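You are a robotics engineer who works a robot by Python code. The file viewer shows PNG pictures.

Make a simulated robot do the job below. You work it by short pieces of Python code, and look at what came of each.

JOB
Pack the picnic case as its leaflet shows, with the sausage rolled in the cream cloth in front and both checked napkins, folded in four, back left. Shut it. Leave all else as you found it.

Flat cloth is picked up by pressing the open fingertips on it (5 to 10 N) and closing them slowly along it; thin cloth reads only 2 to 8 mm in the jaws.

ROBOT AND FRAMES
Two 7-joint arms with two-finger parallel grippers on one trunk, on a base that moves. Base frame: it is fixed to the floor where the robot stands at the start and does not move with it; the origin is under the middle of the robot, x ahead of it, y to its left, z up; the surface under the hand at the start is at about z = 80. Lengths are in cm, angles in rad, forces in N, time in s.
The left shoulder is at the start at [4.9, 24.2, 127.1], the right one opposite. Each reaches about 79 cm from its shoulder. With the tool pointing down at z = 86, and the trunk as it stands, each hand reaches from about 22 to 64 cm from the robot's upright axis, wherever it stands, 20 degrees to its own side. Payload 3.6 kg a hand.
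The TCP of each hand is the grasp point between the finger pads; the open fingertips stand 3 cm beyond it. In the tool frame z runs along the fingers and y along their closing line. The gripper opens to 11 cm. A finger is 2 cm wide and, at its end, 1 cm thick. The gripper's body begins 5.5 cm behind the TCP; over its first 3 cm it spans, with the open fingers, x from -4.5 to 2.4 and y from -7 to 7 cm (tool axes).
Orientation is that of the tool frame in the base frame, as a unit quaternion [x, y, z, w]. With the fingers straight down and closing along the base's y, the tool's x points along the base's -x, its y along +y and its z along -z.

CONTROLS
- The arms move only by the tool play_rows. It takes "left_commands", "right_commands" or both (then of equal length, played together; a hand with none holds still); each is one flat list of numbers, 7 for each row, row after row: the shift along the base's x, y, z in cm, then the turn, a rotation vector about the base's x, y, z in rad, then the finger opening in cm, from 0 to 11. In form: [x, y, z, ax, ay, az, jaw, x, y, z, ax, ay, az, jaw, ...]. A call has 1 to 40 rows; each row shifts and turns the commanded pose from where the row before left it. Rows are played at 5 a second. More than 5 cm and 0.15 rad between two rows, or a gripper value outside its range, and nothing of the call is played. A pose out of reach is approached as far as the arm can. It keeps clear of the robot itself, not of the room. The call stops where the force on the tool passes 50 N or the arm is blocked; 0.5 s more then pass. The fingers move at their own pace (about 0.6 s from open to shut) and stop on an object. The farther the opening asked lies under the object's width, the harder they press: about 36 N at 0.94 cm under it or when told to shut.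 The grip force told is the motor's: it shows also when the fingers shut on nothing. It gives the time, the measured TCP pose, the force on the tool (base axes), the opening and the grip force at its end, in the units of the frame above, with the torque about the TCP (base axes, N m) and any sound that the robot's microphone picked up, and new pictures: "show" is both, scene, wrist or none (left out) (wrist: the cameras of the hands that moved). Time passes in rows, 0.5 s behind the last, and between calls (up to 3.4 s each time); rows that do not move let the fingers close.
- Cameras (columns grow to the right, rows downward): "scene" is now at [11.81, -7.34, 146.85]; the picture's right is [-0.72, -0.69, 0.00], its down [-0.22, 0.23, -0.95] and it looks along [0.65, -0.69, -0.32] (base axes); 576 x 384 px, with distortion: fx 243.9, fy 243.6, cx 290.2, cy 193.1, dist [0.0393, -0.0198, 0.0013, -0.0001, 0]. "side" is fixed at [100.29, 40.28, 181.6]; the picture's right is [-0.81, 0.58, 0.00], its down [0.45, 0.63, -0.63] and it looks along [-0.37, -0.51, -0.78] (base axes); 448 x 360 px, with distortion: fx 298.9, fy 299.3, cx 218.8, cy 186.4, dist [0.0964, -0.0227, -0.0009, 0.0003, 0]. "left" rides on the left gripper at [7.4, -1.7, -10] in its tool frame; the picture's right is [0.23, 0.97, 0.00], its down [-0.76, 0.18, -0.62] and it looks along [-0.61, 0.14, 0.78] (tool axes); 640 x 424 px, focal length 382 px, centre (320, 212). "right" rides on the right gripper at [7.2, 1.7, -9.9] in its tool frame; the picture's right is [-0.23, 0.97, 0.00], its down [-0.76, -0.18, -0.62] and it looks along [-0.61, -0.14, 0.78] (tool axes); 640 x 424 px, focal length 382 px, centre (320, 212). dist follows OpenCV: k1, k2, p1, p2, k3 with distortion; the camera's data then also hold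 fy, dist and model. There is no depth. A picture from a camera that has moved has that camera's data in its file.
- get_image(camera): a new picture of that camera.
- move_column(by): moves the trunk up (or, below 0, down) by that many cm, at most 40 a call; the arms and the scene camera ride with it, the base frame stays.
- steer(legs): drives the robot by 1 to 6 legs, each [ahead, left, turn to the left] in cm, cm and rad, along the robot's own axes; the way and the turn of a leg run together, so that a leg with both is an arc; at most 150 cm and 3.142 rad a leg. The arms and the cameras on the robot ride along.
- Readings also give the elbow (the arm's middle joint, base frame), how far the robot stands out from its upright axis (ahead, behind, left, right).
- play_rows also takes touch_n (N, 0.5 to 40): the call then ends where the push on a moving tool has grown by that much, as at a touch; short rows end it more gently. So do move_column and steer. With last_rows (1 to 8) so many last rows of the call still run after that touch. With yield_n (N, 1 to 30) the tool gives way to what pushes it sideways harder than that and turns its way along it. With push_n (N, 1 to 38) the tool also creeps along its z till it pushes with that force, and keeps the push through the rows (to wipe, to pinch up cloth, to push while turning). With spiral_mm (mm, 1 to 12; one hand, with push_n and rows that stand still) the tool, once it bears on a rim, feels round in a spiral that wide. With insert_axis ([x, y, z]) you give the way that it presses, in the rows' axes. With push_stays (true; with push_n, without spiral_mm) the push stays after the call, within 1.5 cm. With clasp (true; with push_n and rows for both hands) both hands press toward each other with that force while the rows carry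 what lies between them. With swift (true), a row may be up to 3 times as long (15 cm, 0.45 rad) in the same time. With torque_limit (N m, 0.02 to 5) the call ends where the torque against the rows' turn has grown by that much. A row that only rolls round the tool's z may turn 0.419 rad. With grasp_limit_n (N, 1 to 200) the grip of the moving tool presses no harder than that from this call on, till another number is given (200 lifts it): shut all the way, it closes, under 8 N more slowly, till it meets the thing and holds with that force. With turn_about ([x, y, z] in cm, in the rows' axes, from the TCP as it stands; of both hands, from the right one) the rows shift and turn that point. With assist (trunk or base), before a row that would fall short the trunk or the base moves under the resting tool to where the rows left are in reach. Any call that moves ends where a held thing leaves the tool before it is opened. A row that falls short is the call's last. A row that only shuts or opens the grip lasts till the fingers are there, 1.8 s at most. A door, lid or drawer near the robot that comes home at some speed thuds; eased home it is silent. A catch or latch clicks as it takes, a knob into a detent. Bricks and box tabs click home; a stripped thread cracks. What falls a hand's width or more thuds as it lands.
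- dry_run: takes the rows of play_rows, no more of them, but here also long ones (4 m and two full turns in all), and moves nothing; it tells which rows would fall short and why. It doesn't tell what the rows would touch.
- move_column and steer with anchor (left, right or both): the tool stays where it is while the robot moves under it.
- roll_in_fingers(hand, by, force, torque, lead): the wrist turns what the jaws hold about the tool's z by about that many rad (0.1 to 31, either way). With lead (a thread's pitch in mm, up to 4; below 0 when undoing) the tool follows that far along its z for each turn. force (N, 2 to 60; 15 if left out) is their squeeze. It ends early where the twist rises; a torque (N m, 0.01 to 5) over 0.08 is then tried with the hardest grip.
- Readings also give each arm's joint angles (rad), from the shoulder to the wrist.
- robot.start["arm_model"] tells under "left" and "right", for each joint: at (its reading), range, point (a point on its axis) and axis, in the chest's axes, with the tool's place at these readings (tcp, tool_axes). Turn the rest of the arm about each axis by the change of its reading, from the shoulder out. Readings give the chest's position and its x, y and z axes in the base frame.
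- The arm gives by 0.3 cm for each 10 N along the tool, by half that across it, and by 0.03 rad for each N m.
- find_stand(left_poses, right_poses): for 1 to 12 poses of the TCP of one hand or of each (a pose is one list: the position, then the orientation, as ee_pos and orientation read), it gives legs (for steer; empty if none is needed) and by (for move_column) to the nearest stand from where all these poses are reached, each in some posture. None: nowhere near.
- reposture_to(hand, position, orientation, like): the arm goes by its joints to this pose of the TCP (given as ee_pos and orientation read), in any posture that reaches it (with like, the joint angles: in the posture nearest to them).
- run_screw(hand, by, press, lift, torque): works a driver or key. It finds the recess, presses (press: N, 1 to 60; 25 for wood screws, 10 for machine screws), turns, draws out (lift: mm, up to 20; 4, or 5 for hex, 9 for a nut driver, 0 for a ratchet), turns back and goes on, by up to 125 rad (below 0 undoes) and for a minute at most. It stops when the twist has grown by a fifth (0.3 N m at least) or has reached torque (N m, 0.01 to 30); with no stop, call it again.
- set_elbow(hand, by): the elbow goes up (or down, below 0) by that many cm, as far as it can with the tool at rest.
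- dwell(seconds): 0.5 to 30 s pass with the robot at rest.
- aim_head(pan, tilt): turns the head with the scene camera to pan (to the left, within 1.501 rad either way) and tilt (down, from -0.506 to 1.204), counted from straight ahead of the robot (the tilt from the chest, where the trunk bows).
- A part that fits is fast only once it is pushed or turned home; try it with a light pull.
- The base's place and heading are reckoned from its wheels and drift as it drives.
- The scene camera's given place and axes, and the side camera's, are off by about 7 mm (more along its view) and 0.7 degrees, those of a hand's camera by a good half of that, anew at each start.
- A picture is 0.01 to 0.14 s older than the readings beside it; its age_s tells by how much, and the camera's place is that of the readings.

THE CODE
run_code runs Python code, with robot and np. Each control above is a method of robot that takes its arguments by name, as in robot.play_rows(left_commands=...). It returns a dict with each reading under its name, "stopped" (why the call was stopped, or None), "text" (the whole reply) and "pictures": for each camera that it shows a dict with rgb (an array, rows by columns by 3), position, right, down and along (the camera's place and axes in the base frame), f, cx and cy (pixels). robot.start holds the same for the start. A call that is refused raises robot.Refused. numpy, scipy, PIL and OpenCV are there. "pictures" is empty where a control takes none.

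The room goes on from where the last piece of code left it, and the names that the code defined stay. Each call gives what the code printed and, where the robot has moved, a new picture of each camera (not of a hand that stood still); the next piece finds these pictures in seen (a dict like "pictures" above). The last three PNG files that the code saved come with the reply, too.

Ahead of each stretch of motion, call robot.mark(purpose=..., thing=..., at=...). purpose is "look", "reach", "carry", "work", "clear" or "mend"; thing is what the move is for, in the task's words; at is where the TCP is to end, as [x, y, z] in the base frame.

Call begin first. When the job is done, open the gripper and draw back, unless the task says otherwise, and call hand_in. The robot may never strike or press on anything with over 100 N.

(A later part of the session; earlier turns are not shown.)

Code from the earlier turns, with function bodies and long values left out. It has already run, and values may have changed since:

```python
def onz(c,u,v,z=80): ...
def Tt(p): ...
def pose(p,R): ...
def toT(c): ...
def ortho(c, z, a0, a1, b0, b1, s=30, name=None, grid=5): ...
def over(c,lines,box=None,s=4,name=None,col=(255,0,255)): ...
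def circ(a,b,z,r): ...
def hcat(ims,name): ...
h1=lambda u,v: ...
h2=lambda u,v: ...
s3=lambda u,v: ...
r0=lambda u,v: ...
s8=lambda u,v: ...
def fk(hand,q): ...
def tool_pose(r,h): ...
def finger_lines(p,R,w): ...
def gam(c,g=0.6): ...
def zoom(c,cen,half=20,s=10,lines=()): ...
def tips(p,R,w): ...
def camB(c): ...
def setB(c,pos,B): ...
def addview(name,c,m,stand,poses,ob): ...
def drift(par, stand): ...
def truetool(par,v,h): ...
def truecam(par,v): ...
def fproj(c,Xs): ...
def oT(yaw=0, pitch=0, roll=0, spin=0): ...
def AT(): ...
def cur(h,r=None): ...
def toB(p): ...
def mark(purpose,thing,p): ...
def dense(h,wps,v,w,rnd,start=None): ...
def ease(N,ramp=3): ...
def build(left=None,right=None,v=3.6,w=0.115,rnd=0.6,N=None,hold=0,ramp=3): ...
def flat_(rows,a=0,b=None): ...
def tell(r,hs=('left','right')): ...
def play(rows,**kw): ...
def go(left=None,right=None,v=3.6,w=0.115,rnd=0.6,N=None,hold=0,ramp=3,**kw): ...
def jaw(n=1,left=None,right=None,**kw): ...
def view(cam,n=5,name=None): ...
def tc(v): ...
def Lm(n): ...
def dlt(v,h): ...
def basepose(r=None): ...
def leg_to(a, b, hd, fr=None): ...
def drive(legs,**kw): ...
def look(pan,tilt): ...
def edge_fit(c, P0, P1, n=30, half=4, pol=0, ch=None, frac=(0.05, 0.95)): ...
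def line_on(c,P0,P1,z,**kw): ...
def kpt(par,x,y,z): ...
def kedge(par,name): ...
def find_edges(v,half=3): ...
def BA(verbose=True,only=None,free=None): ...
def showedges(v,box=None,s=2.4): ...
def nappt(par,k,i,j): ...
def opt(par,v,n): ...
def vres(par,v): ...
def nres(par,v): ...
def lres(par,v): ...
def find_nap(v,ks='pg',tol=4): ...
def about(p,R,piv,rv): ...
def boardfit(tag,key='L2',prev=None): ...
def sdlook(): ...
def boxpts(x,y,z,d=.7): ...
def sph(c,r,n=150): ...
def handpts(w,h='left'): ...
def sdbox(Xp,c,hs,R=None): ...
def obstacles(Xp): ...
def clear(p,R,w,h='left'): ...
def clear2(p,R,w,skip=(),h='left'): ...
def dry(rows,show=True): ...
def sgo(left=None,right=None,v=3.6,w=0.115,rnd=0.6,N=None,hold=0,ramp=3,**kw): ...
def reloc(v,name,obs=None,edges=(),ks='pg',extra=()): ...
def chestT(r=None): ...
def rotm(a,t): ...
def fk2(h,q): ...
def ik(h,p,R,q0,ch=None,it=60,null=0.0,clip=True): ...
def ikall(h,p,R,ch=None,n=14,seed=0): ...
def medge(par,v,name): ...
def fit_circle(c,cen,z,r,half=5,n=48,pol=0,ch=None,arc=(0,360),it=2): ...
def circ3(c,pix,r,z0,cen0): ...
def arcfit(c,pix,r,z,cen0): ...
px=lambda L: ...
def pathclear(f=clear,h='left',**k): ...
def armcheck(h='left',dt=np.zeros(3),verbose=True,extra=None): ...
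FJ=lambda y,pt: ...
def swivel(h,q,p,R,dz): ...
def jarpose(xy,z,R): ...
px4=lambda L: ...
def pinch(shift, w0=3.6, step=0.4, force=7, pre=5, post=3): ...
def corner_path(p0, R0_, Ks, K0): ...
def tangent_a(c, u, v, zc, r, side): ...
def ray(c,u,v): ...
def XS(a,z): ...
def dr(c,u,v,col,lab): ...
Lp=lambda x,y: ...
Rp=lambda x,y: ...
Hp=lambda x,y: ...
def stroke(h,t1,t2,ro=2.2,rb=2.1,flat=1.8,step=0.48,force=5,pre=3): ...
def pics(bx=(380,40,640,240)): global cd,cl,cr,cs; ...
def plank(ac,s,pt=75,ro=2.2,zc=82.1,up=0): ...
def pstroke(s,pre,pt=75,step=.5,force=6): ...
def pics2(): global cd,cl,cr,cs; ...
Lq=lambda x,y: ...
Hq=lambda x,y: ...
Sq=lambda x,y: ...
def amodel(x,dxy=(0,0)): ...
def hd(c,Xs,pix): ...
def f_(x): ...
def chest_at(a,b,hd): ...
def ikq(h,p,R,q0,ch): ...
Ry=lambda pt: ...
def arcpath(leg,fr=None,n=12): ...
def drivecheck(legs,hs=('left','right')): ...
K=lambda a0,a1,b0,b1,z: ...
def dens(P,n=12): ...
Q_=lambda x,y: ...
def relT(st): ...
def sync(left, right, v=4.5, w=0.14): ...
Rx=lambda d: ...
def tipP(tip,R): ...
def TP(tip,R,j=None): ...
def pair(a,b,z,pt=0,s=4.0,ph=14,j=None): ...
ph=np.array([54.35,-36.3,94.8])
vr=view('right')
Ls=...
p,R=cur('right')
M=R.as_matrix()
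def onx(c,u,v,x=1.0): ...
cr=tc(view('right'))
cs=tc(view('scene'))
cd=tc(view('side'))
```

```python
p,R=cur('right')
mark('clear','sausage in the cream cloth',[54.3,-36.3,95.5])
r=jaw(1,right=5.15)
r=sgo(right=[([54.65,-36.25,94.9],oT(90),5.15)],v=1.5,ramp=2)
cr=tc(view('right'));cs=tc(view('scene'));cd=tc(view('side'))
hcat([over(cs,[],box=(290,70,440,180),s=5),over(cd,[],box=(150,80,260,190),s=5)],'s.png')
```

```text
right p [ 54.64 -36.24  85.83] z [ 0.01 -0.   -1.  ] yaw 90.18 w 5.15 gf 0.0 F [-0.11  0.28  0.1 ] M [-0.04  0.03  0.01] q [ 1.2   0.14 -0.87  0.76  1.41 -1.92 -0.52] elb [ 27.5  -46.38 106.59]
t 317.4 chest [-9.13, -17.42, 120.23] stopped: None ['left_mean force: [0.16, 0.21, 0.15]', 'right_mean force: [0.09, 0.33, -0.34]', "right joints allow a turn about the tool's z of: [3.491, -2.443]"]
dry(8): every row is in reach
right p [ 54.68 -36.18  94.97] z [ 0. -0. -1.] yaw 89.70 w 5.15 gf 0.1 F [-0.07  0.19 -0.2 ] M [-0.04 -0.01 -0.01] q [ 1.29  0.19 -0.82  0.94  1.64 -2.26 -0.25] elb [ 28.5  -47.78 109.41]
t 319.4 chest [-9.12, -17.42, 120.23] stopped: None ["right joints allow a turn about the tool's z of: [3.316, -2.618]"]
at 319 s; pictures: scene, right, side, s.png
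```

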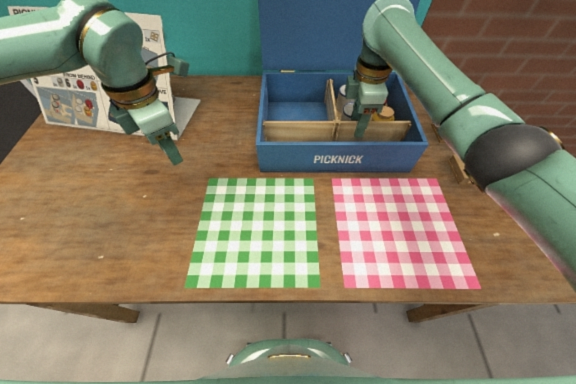

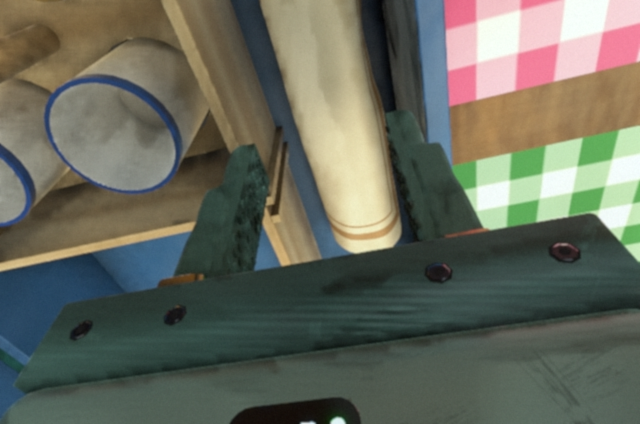

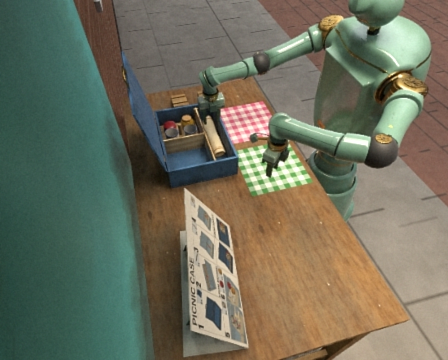

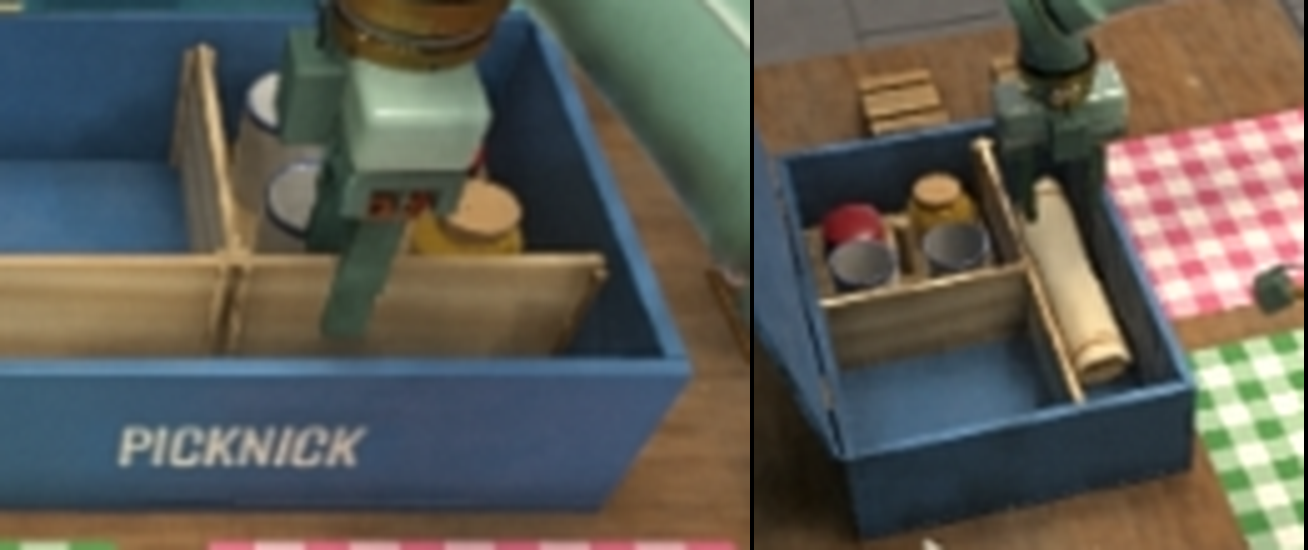

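```python
c1=-12.35;Rf=Ry(10)*oT(180);Rn=oT(0)
hl=TP([43.3,c1,82.6],Rf,4.0);hr=TP([23.0,c1,82.9],Rn,4.0)
mark('reach','green napkin',hl[0]-[0,0,2.5])
rows=build(left=[([41.8,-6,95],Ry(5)*oT(165),4.0),(hl[0]+[-.3,.5,3.5],Rf),hl],right=[([46,-34,96.5],oT(80),4.5),([28,-20,93],oT(25),4.0),(hr[0]+[.3,-.5,3],Rn),hr],v=3.2,w=.13,rnd=.9,hold=1)
assert dry(rows);print(pathclear(h='left'),pathclear(h='right',a=('right',)))
r=play(rows,grasp_limit_n=200)
cl=tc(view('left'));cr=tc(view('right'))
def grid(a0,b0,n=11,L=28.05,z=80.05):
    return [np.array([[a0+L*i/n,b0+L*t,z] for t in np.linspace(0,1,12)]) for i in range(n+1)]+[np.array([[a0+L*t,b0+L*i/n,z] for t in np.linspace(0,1,12)]) for i in range(n+1)]
hcat([ortho(cl,80.0,30,50,-24,0,28),ortho(cr,80.4,16,36,-24,0,28)],'o.png')
```

```text
dry(18): every row is in reach
(2.5, 'fin', 'table') (1.4, 'fin', 'case')
left p [ 42.72 -12.34  85.53] z [ 0.17  0.   -0.98] yaw 179.93 w 4.0 gf 0.1 F [-0.18  0.47  0.2 ] M [-0.05  0.   -0.03] q [ 1.39  0.39 -1.65  1.59 -2.52  1.59  0.81] elb [ 27.72  13.34 110.5 ]
right p [ 22.94 -12.38  85.89] z [-0.  0. -1.] yaw 0.12 w 3.96 gf 0.1 F [ 0.21  0.29 -0.1 ] M [-0.06  0.03  0.  ] q [ 1.16  0.   -1.6   1.78  1.71 -2.03  2.44] elb [ 25.95 -41.28 103.89]
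t 323.5 chest [-9.12, -17.39, 120.29] stopped: None ["left joints allow a turn about the tool's z of: [4.189, -2.443]", "right joints allow a turn about the tool's z of: [0.524, -5.585]"]
at 323 s; pictures: scene, right, left, side, o.png
```

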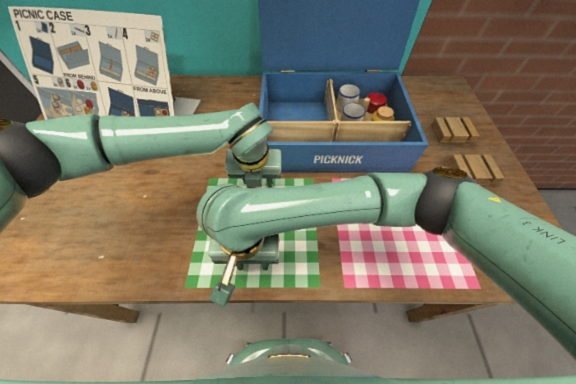

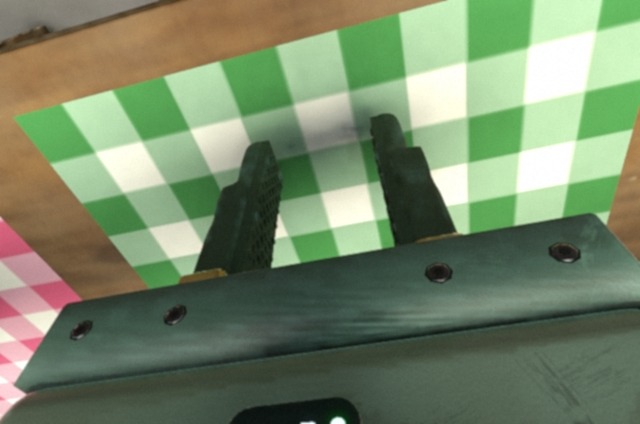

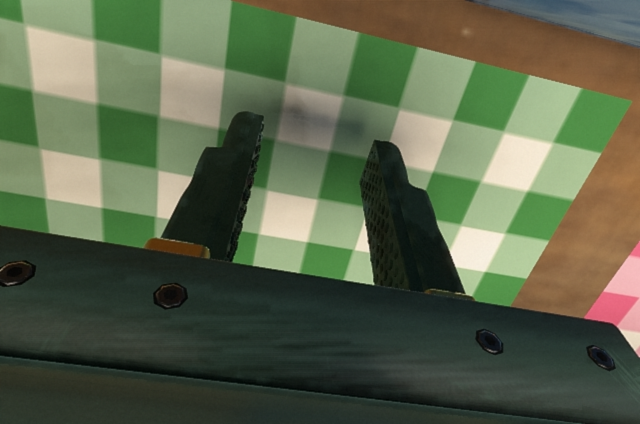

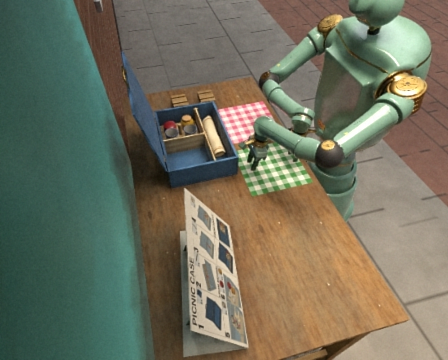

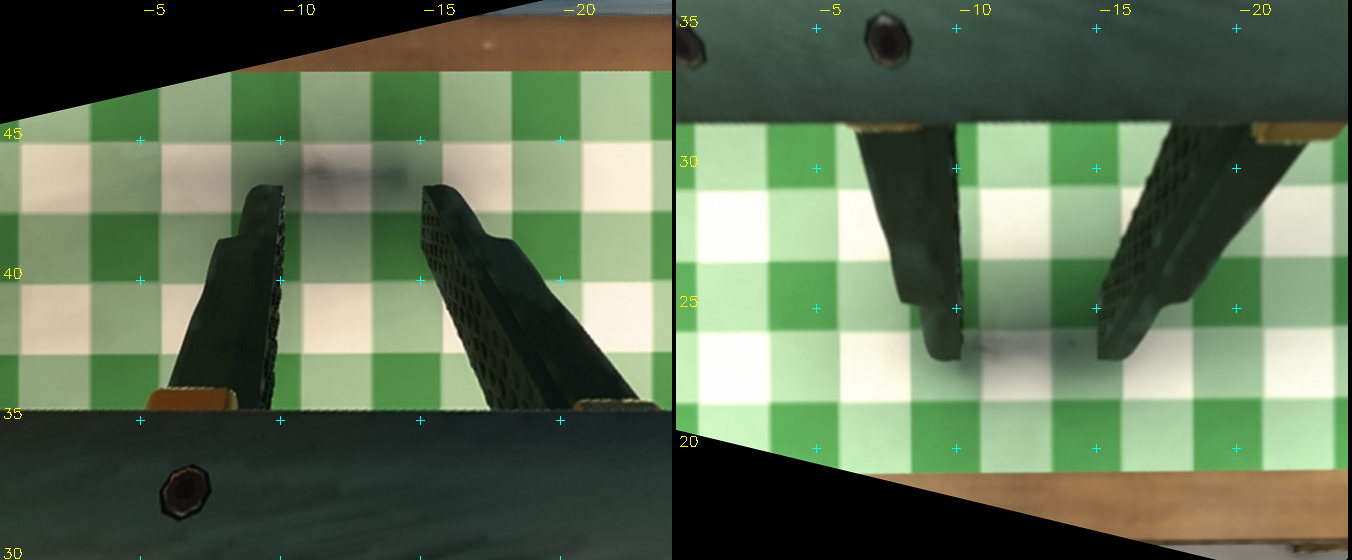

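```python
pl,_=cur('left');pr,_=cur('right')
r=sgo(left=[([pl[0]+.3,-12.06,83.15],Rf,4.0)],right=[([pr[0]-.1,-12.15,83.55],Rn,4.0)],v=.8,ramp=1)
mark('work','green napkin',[43,-12.06,83])
r=pinch({'left':[0,0,0],'right':[0,0,0]},w0=4.0,force=7,pre=4)
cl=tc(view('left'));cr=tc(view('right'));cs=tc(view('scene'));cd=tc(view('side'))
hcat([over(cs,[],box=(170,150,350,310),s=4),over(cd,[],box=(220,100,330,210),s=6)],'s.png')
```

```text
dry(4): every row is in reach
left p [ 43.11 -12.1   83.14] z [ 0.17  0.   -0.98] yaw 179.82 w 4.0 gf 0.1 F [-0.02  0.32  0.5 ] M [-0.02  0.02 -0.02] q [ 1.34  0.38 -1.65  1.53 -2.53  1.54  0.8 ] elb [ 27.4   13.02 109.19]
right p [ 22.9  -12.18  83.55] z [ 0. -0. -1.] yaw 0.12 w 3.96 gf 0.0 F [ 0.06  0.13 -0.3 ] M [-0.01  0.02  0.01] q [ 1.12 -0.01 -1.62  1.73  1.64 -1.99  2.39] elb [ 25.12 -40.97 102.6 ]
t 324.8 chest [-9.12, -17.4, 120.29] stopped: None ["left joints allow a turn about the tool's z of: [4.189, -2.443]", "right joints allow a turn about the tool's z of: [0.524, -5.411]"]
left p [ 43.13 -12.14  83.02] z [ 0.18 -0.   -0.98] yaw -179.87 w 0.0 gf 28.3 F [-0.47 -0.18  6.6 ] M [-0.02  0.09 -0.01] q [ 1.34  0.38 -1.65  1.53 -2.54  1.53  0.81] elb [ 27.34  13.   108.99]
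right p [ 22.86 -12.11  83.42] z [ 0.01  0.01 -1.  ] yaw 0.12 w 0.14 gf 36.2 F [-0.02 -1.62  9.9 ] M [-0.08  0.    0.01] q [ 1.12 -0.   -1.63  1.73  1.62 -1.97  2.38] elb [ 25.14 -41.05 102.71]
t 351.6 chest [-9.22, -17.38, 120.3] stopped: None ['left_mean force: [-0.26, 1.18, 6.95]', 'right_mean force: [0.18, -0.09, 6.95]', "left joints allow a turn about the tool's z of: [4.189, -2.443]", "right joints allow a turn about the tool's z of: [0.524, -5.411]"]
at 352 s; pictures: scene, right, left, side, s.png
```

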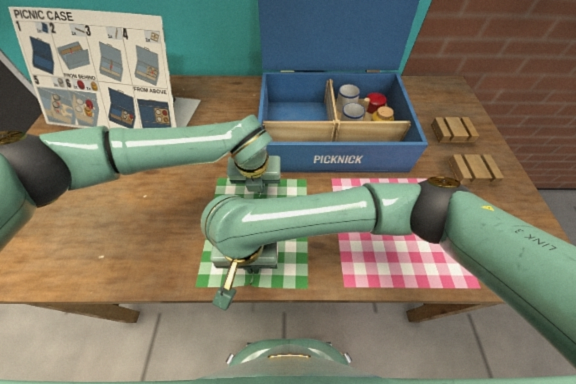

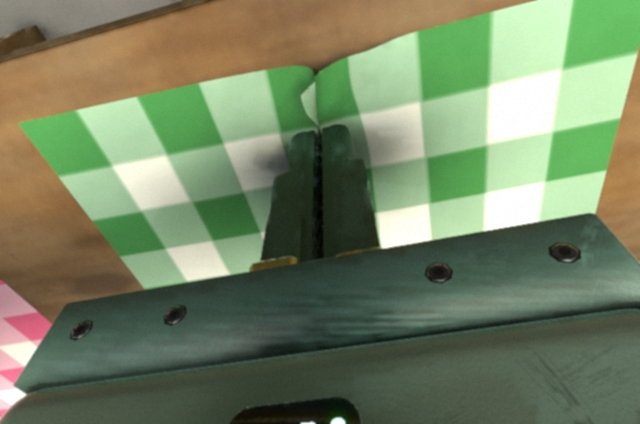

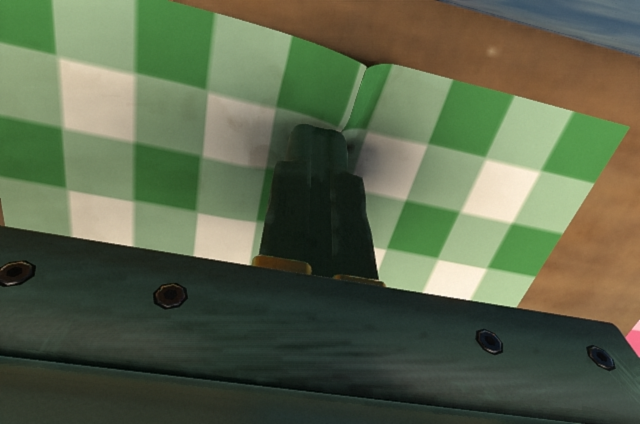

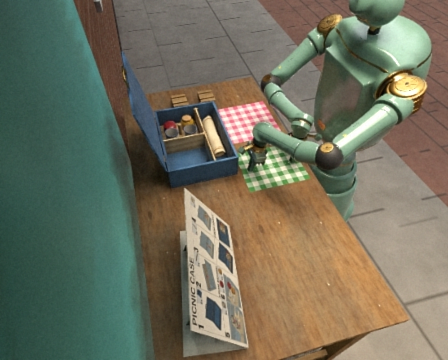

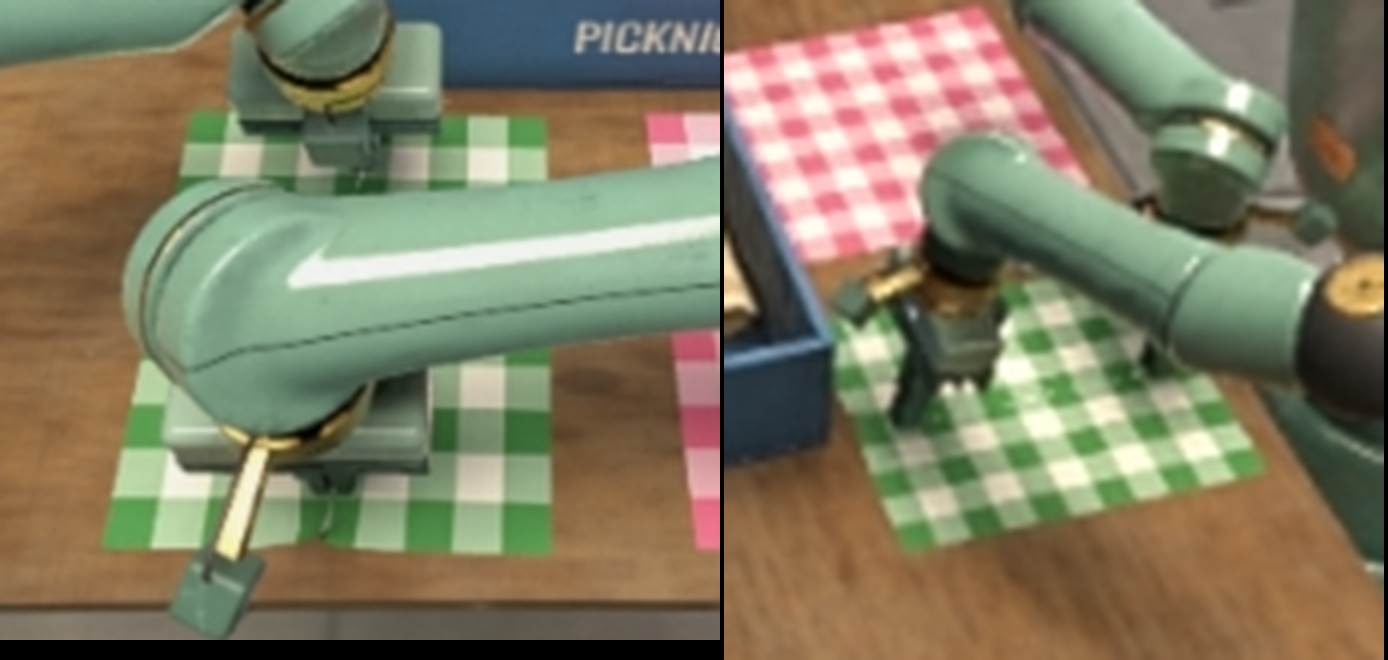

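```python
cl=tc(view('left',8));cr=tc(view('right',8));cd=tc(view('side',8))
hcat([gam(over(cl,[],box=(250,40,410,200),s=5),.6) if 1 else 0,over(cr,[],box=(240,40,400,200),s=5)],'a.png')
hcat([ortho(cl,80.0,36,50,-20,-4,45),ortho(cr,80.4,16,30,-20,-4,45)],'o.png')
hcat([over(cs,[],box=(235,170,285,215),s=14),over(cd,[],box=(240,150,290,195),s=14)],'s.png')
```

```text
Traceback (most recent call last):
  File "code146", line 2, in <module>
    hcat([gam(over(cl,[],box=(250,40,410,200),s=5),.6) if 1 else 0,over(cr,[],box=(240,40,400,200),s=5)],'a.png')
          ~~~^^^^^^^^^^^^^^^^^^^^^^^^^^^^^^^^^^^^^^^^^
  File "code13", line 3, in gam
    d=dict(c);d['rgb']=255*(np.clip(c['rgb'],0,255)/255.)**g;return d
ValueError: dictionary update sequence element #0 has length 800; 2 is required
at 352 s; pictures: none, as the robot has not moved
```

```python
hcat([over(gam(cl,.55),[],box=(250,40,410,200),s=5),over(gam(cr,.8),[],box=(240,40,400,200),s=5)],'a.png')
hcat([ortho(gam(cl,.7),80.0,36,50,-20,-4,45),ortho(cr,80.4,16,30,-20,-4,45)],'o.png')
hcat([over(cs,[],box=(235,170,285,215),s=14),over(cd,[],box=(240,150,290,195),s=14)],'s.png')
```

```text
at 352 s; pictures: a.png, o.png, s.png
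```

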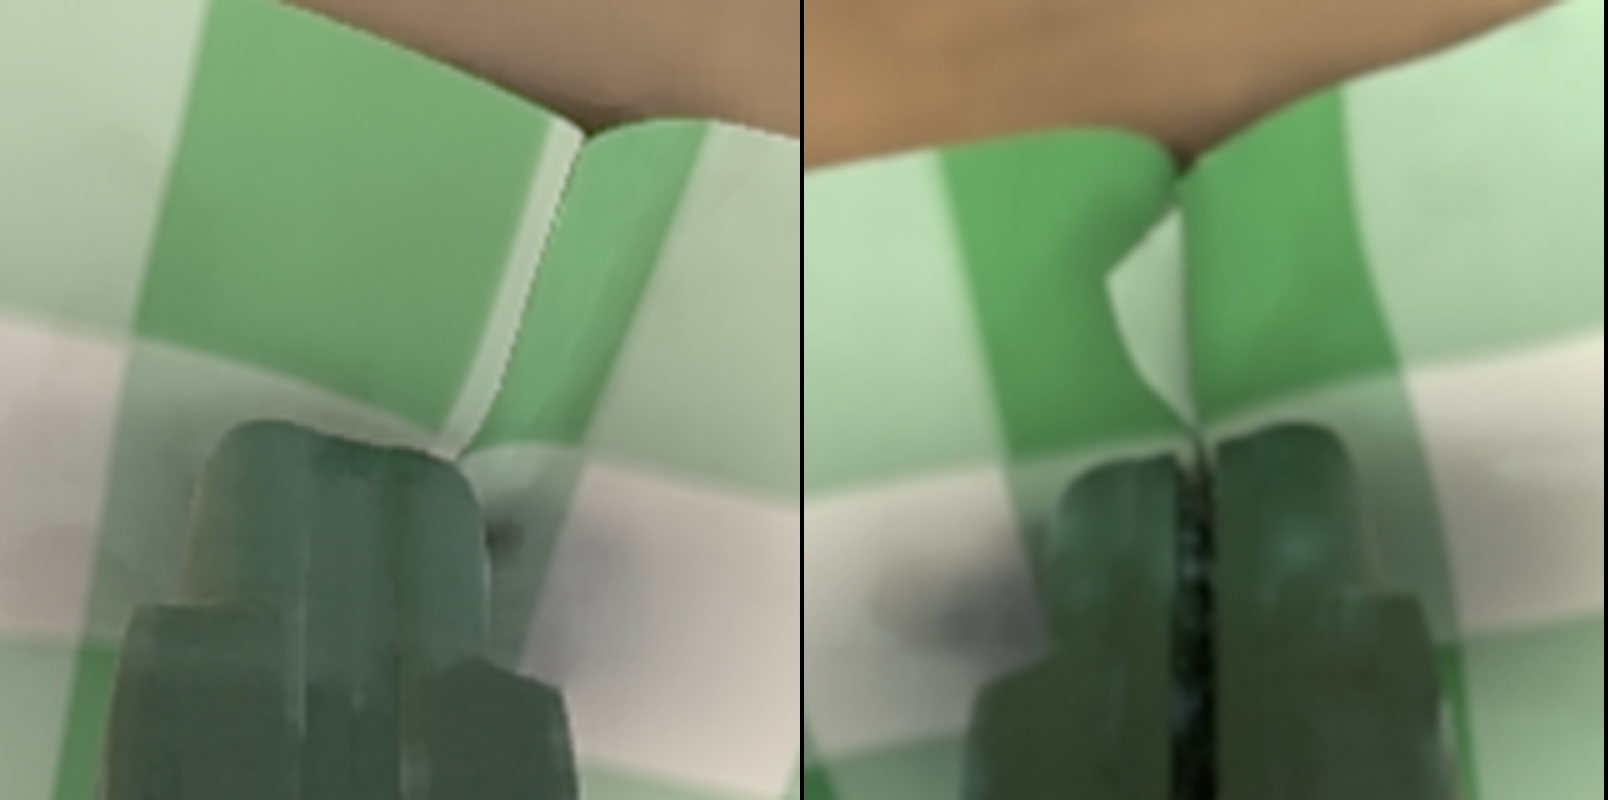

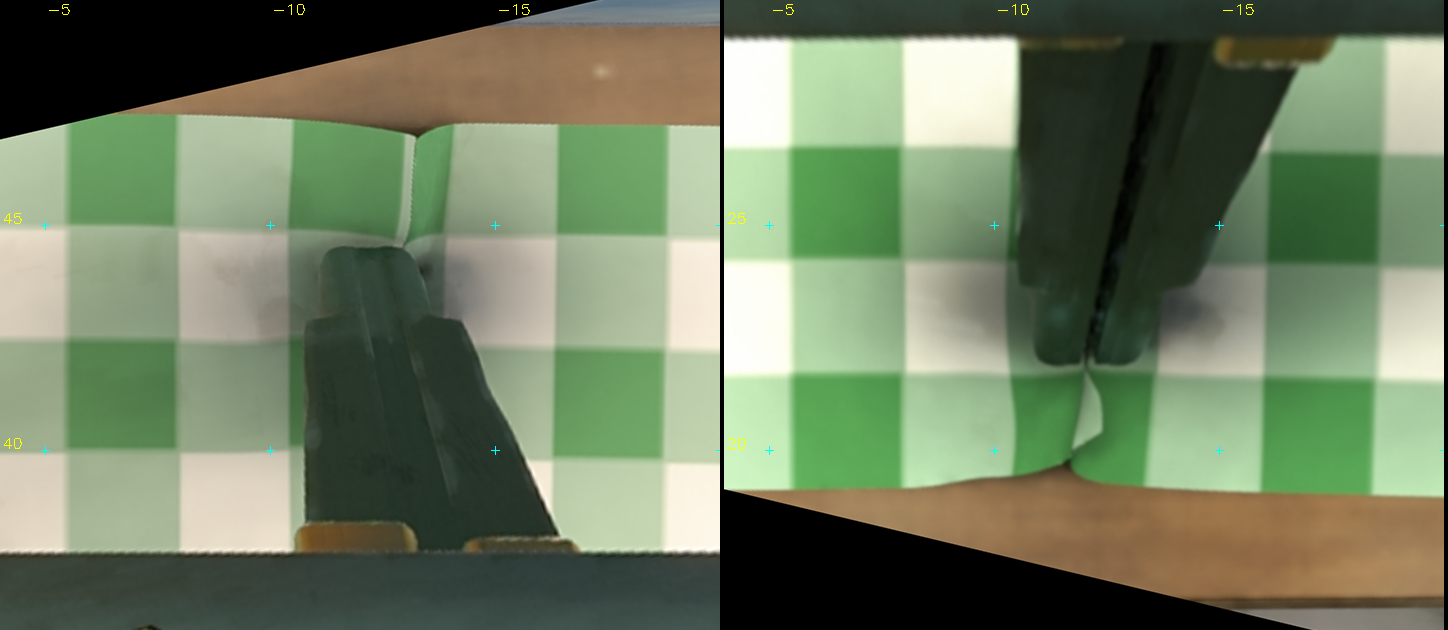

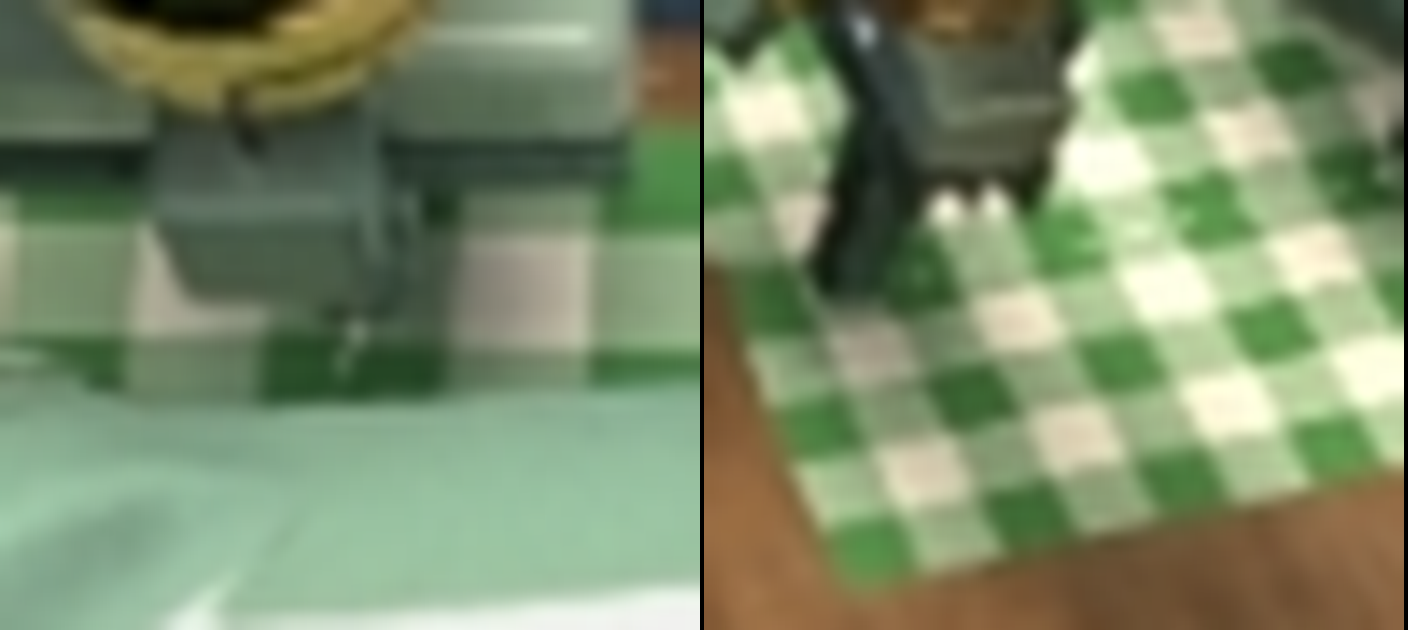

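```python
Rf=oT(180)
mark('mend','green napkin',[43.3,-12.2,83])
r=sgo(left=[([43.25,-12.15,83.7],Ry(7)*oT(180),0.6),([43.3,-12.2,83.75],Rf,3.2)],v=.5,w=.06,rnd=.3,ramp=1,hold=1)
print(clear(np.array([43.3,-12.2,82.9]),Rf,4,'left'))
cl=tc(view('left',6))
hcat([over(gam(cl,.55),[],box=(230,30,430,200),s=4.2),ortho(gam(cl,.7),79.9,36,50,-20,-4,45)],'a.png')
```

```text
dry(5): every row is in reach
left p [ 43.27 -12.14  83.42] z [-0. -0. -1.] yaw 179.78 w 3.2 gf 0.0 F [-0.14  0.37  0.  ] M [-0.05 -0.01 -0.01] q [ 1.36  0.32 -1.63  1.37 -2.34  1.61  0.61] elb [ 28.02  11.44 109.63]
t 353.4 chest [-9.18, -17.4, 120.3] stopped: None ["left joints allow a turn about the tool's z of: [3.665, -2.618]"]
(-0.1, 'fin', 'table')
at 353 s; pictures: scene, left, side, a.png
```

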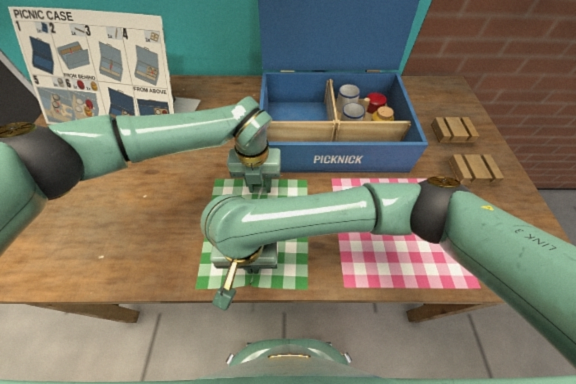

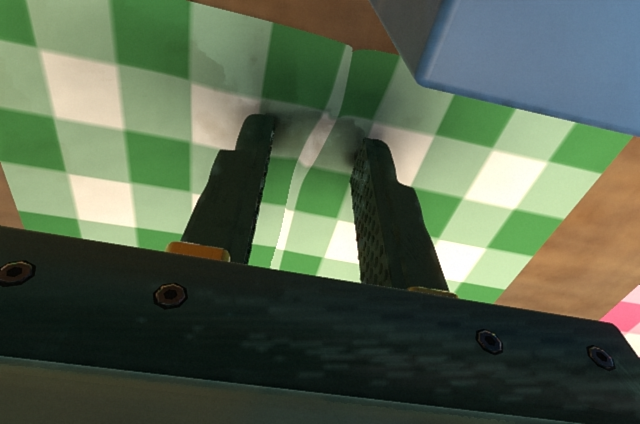

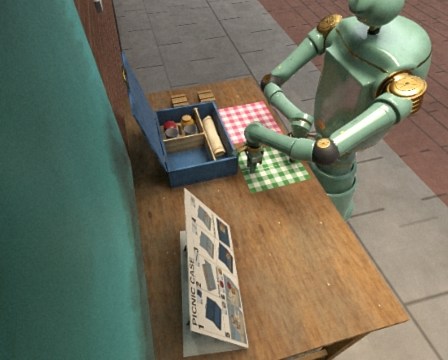

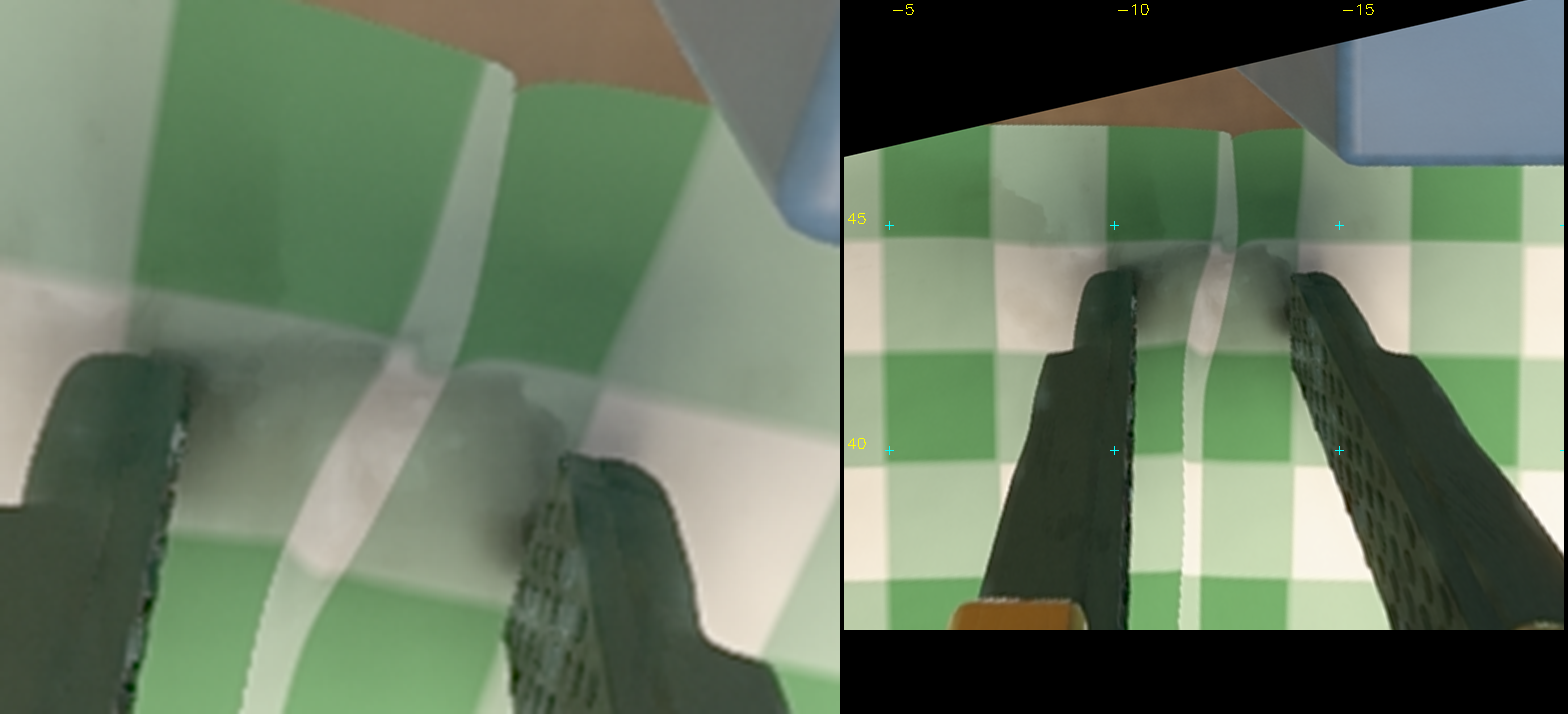

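```python
A,t=AT();w0=2.7;n=7
rows=[np.r_[A.T@np.array([0,.04,-.15]),0,0,0,w0]]*2+[np.r_[np.zeros(6),w0]]*3+[np.r_[A.T@np.array([0.02,.01,0]),0,0,0,max(0,w0-(i+1)*w0/n)] for i in range(n)]+[np.r_[A.T@np.array([0.01,0,0]),0,0,0,0]]*3
r=play({'left':np.array(rows)},push_n=6)
cl=tc(view('left',6))
hcat([over(gam(cl,.55),[],box=(230,30,430,200),s=4.2),ortho(gam(cl,.7),79.9,36,50,-20,-4,45)],'a.png')
```

```text
left p [ 43.46 -12.08  82.89] z [-0. -0. -1.] yaw -179.99 w 0.0 gf 27.8 F [-1.23 -0.69  7.6 ] M [-0.07  0.02 -0.02] q [ 1.35  0.32 -1.63  1.35 -2.34  1.6   0.61] elb [ 27.9   11.16 109.4 ]
t 358.0 chest [-9.25, -17.39, 120.31] stopped: None ["left joints allow a turn about the tool's z of: [3.665, -2.618]"]
at 358 s; pictures: scene, left, side, a.png
```

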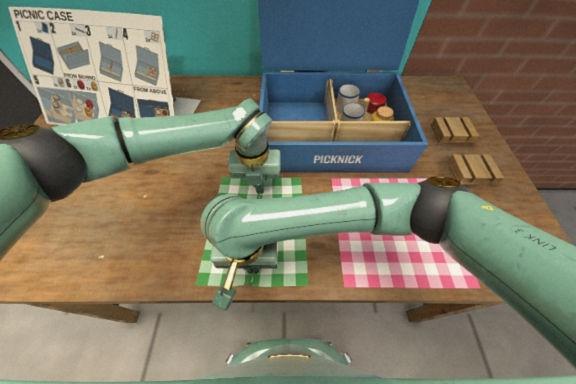

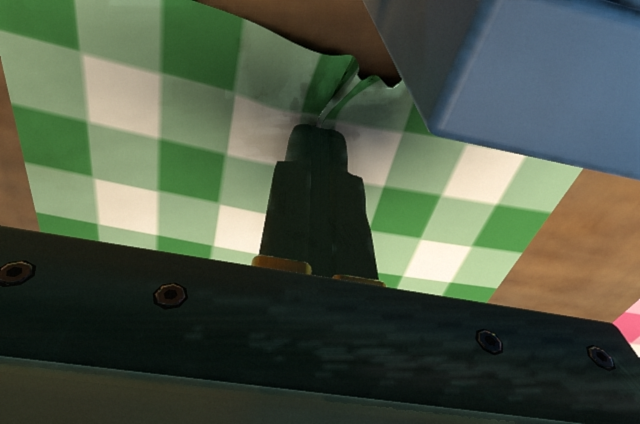

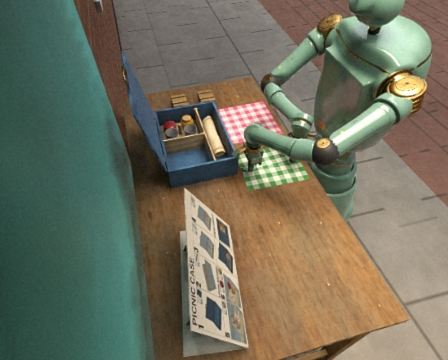

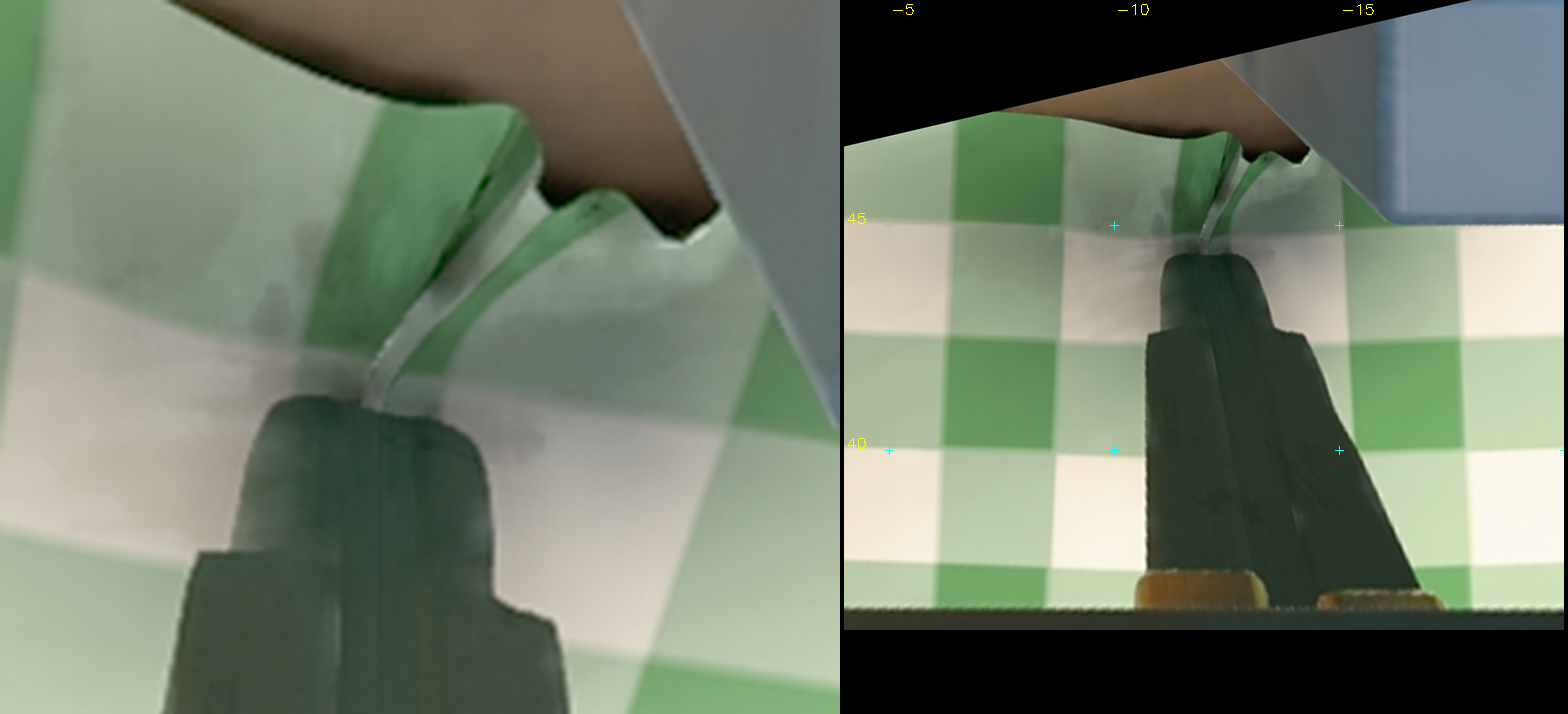

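```python
pl,_=cur('left');pr,_=cur('right')
mark('work','green napkin',pl+[0,0,14])
r=sgo(left=[(pl+[0,0,4.2],Rf,0)],right=[(pr+[0,0,4.4],Rn,0)],v=1.0,ramp=2,hold=1)
cl=tc(view('left'));cr=tc(view('right'));cs=tc(view('scene'));cd=tc(view('side'))
hcat([over(cs,[],box=(170,150,350,310),s=4),over(cd,[],box=(220,100,330,210),s=6)],'s.png')
```

```text
dry(7): every row is in reach
left p [ 43.52 -12.    86.82] z [-0. -0. -1.] yaw -179.99 w 0.0 gf 28.2 F [0.  0.  0.4] M [ 0.01  0.   -0.01] q [ 1.43  0.35 -1.62  1.43 -2.31  1.67  0.61] elb [ 28.44  12.02 111.6 ]
right p [ 22.88 -12.14  87.54] z [-0.01 -0.   -1.  ] yaw -0.35 w 0.14 gf 35.5 F [-0.11  0.28 -0.4 ] M [-0.04 -0.01  0.01] q [ 1.23 -0.01 -1.61  1.79  1.78 -2.02  2.48] elb [ 26.91 -40.67 105.79]
t 359.8 chest [-9.13, -17.4, 120.27] stopped: None ["left joints allow a turn about the tool's z of: [3.665, -2.618]", "right joints allow a turn about the tool's z of: [0.524, -5.585]"]
at 361 s; pictures: scene, right, left, side, s.png
```

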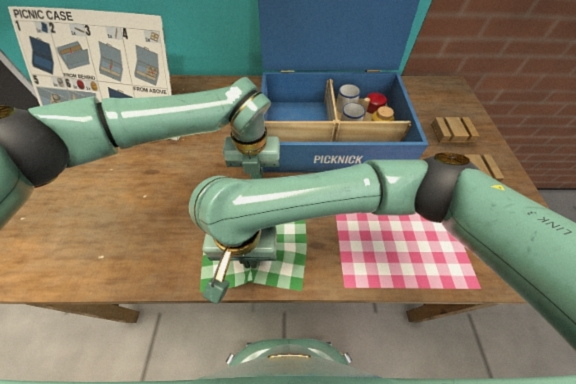

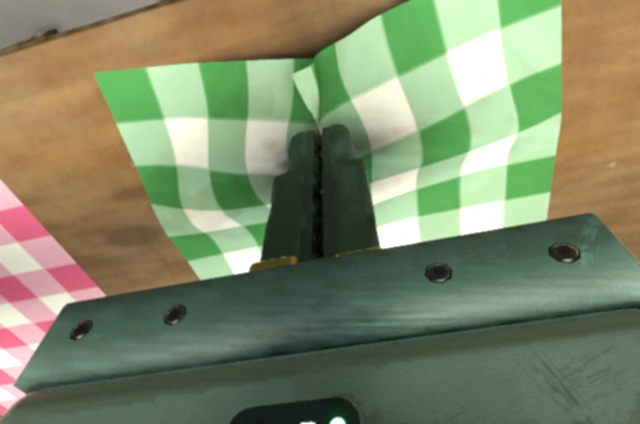

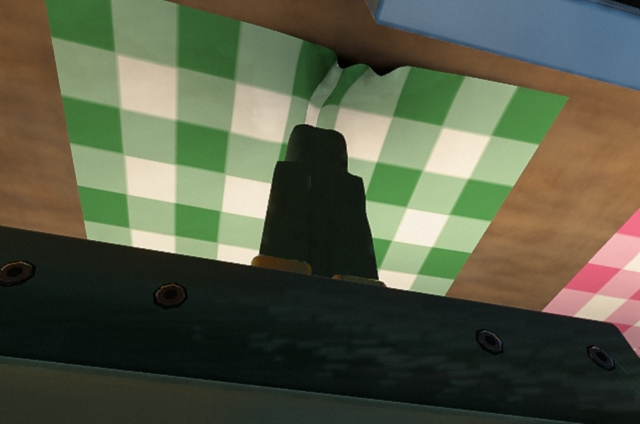

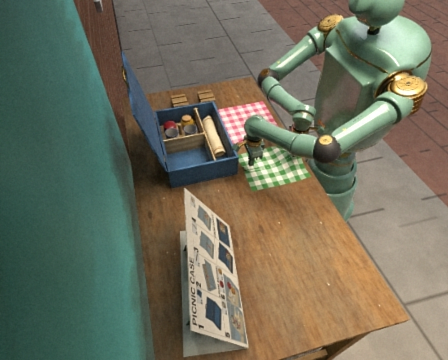

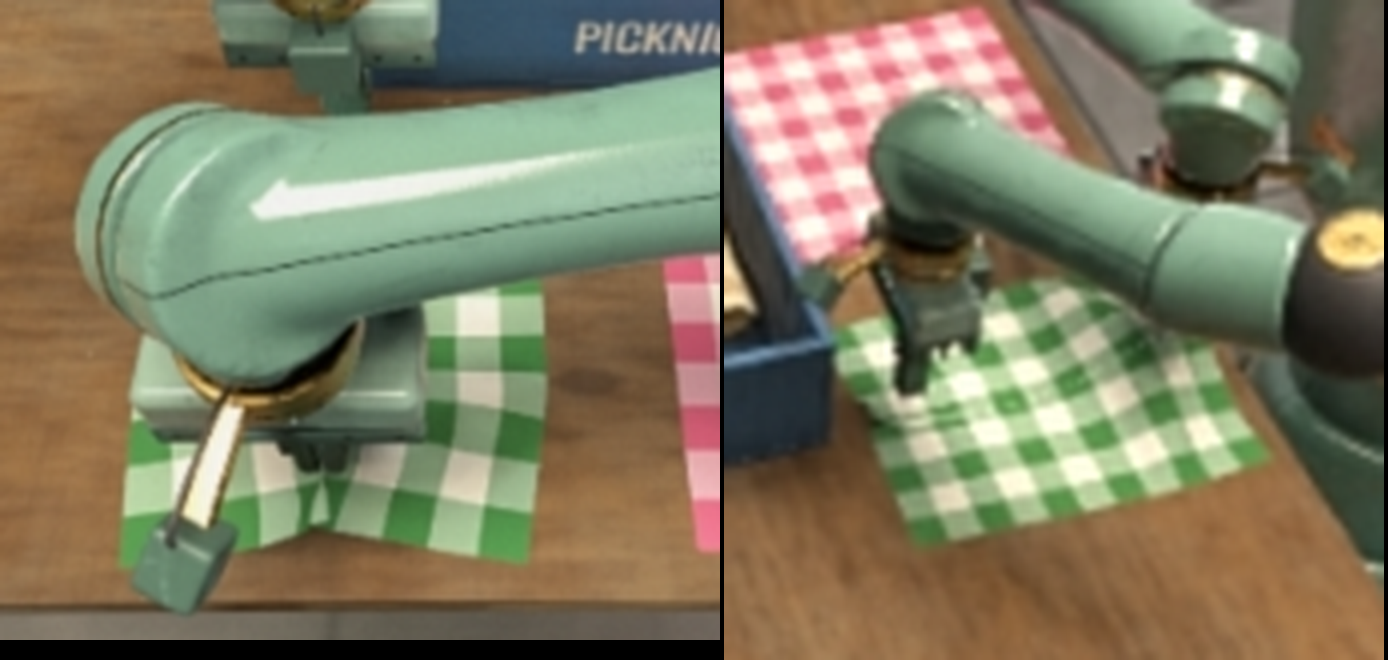

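```python
cl=tc(view('left',6))
hcat([over(gam(cl,.6),[],box=(230,20,450,200),s=4),ortho(gam(cl,.7),79.9,34,50,-25,1,30)],'a.png')
ortho(tc(view('side',8)),80,15,52,-30,5,25,'o.png')
```

```text
at 366 s; pictures: a.png, o.png
```

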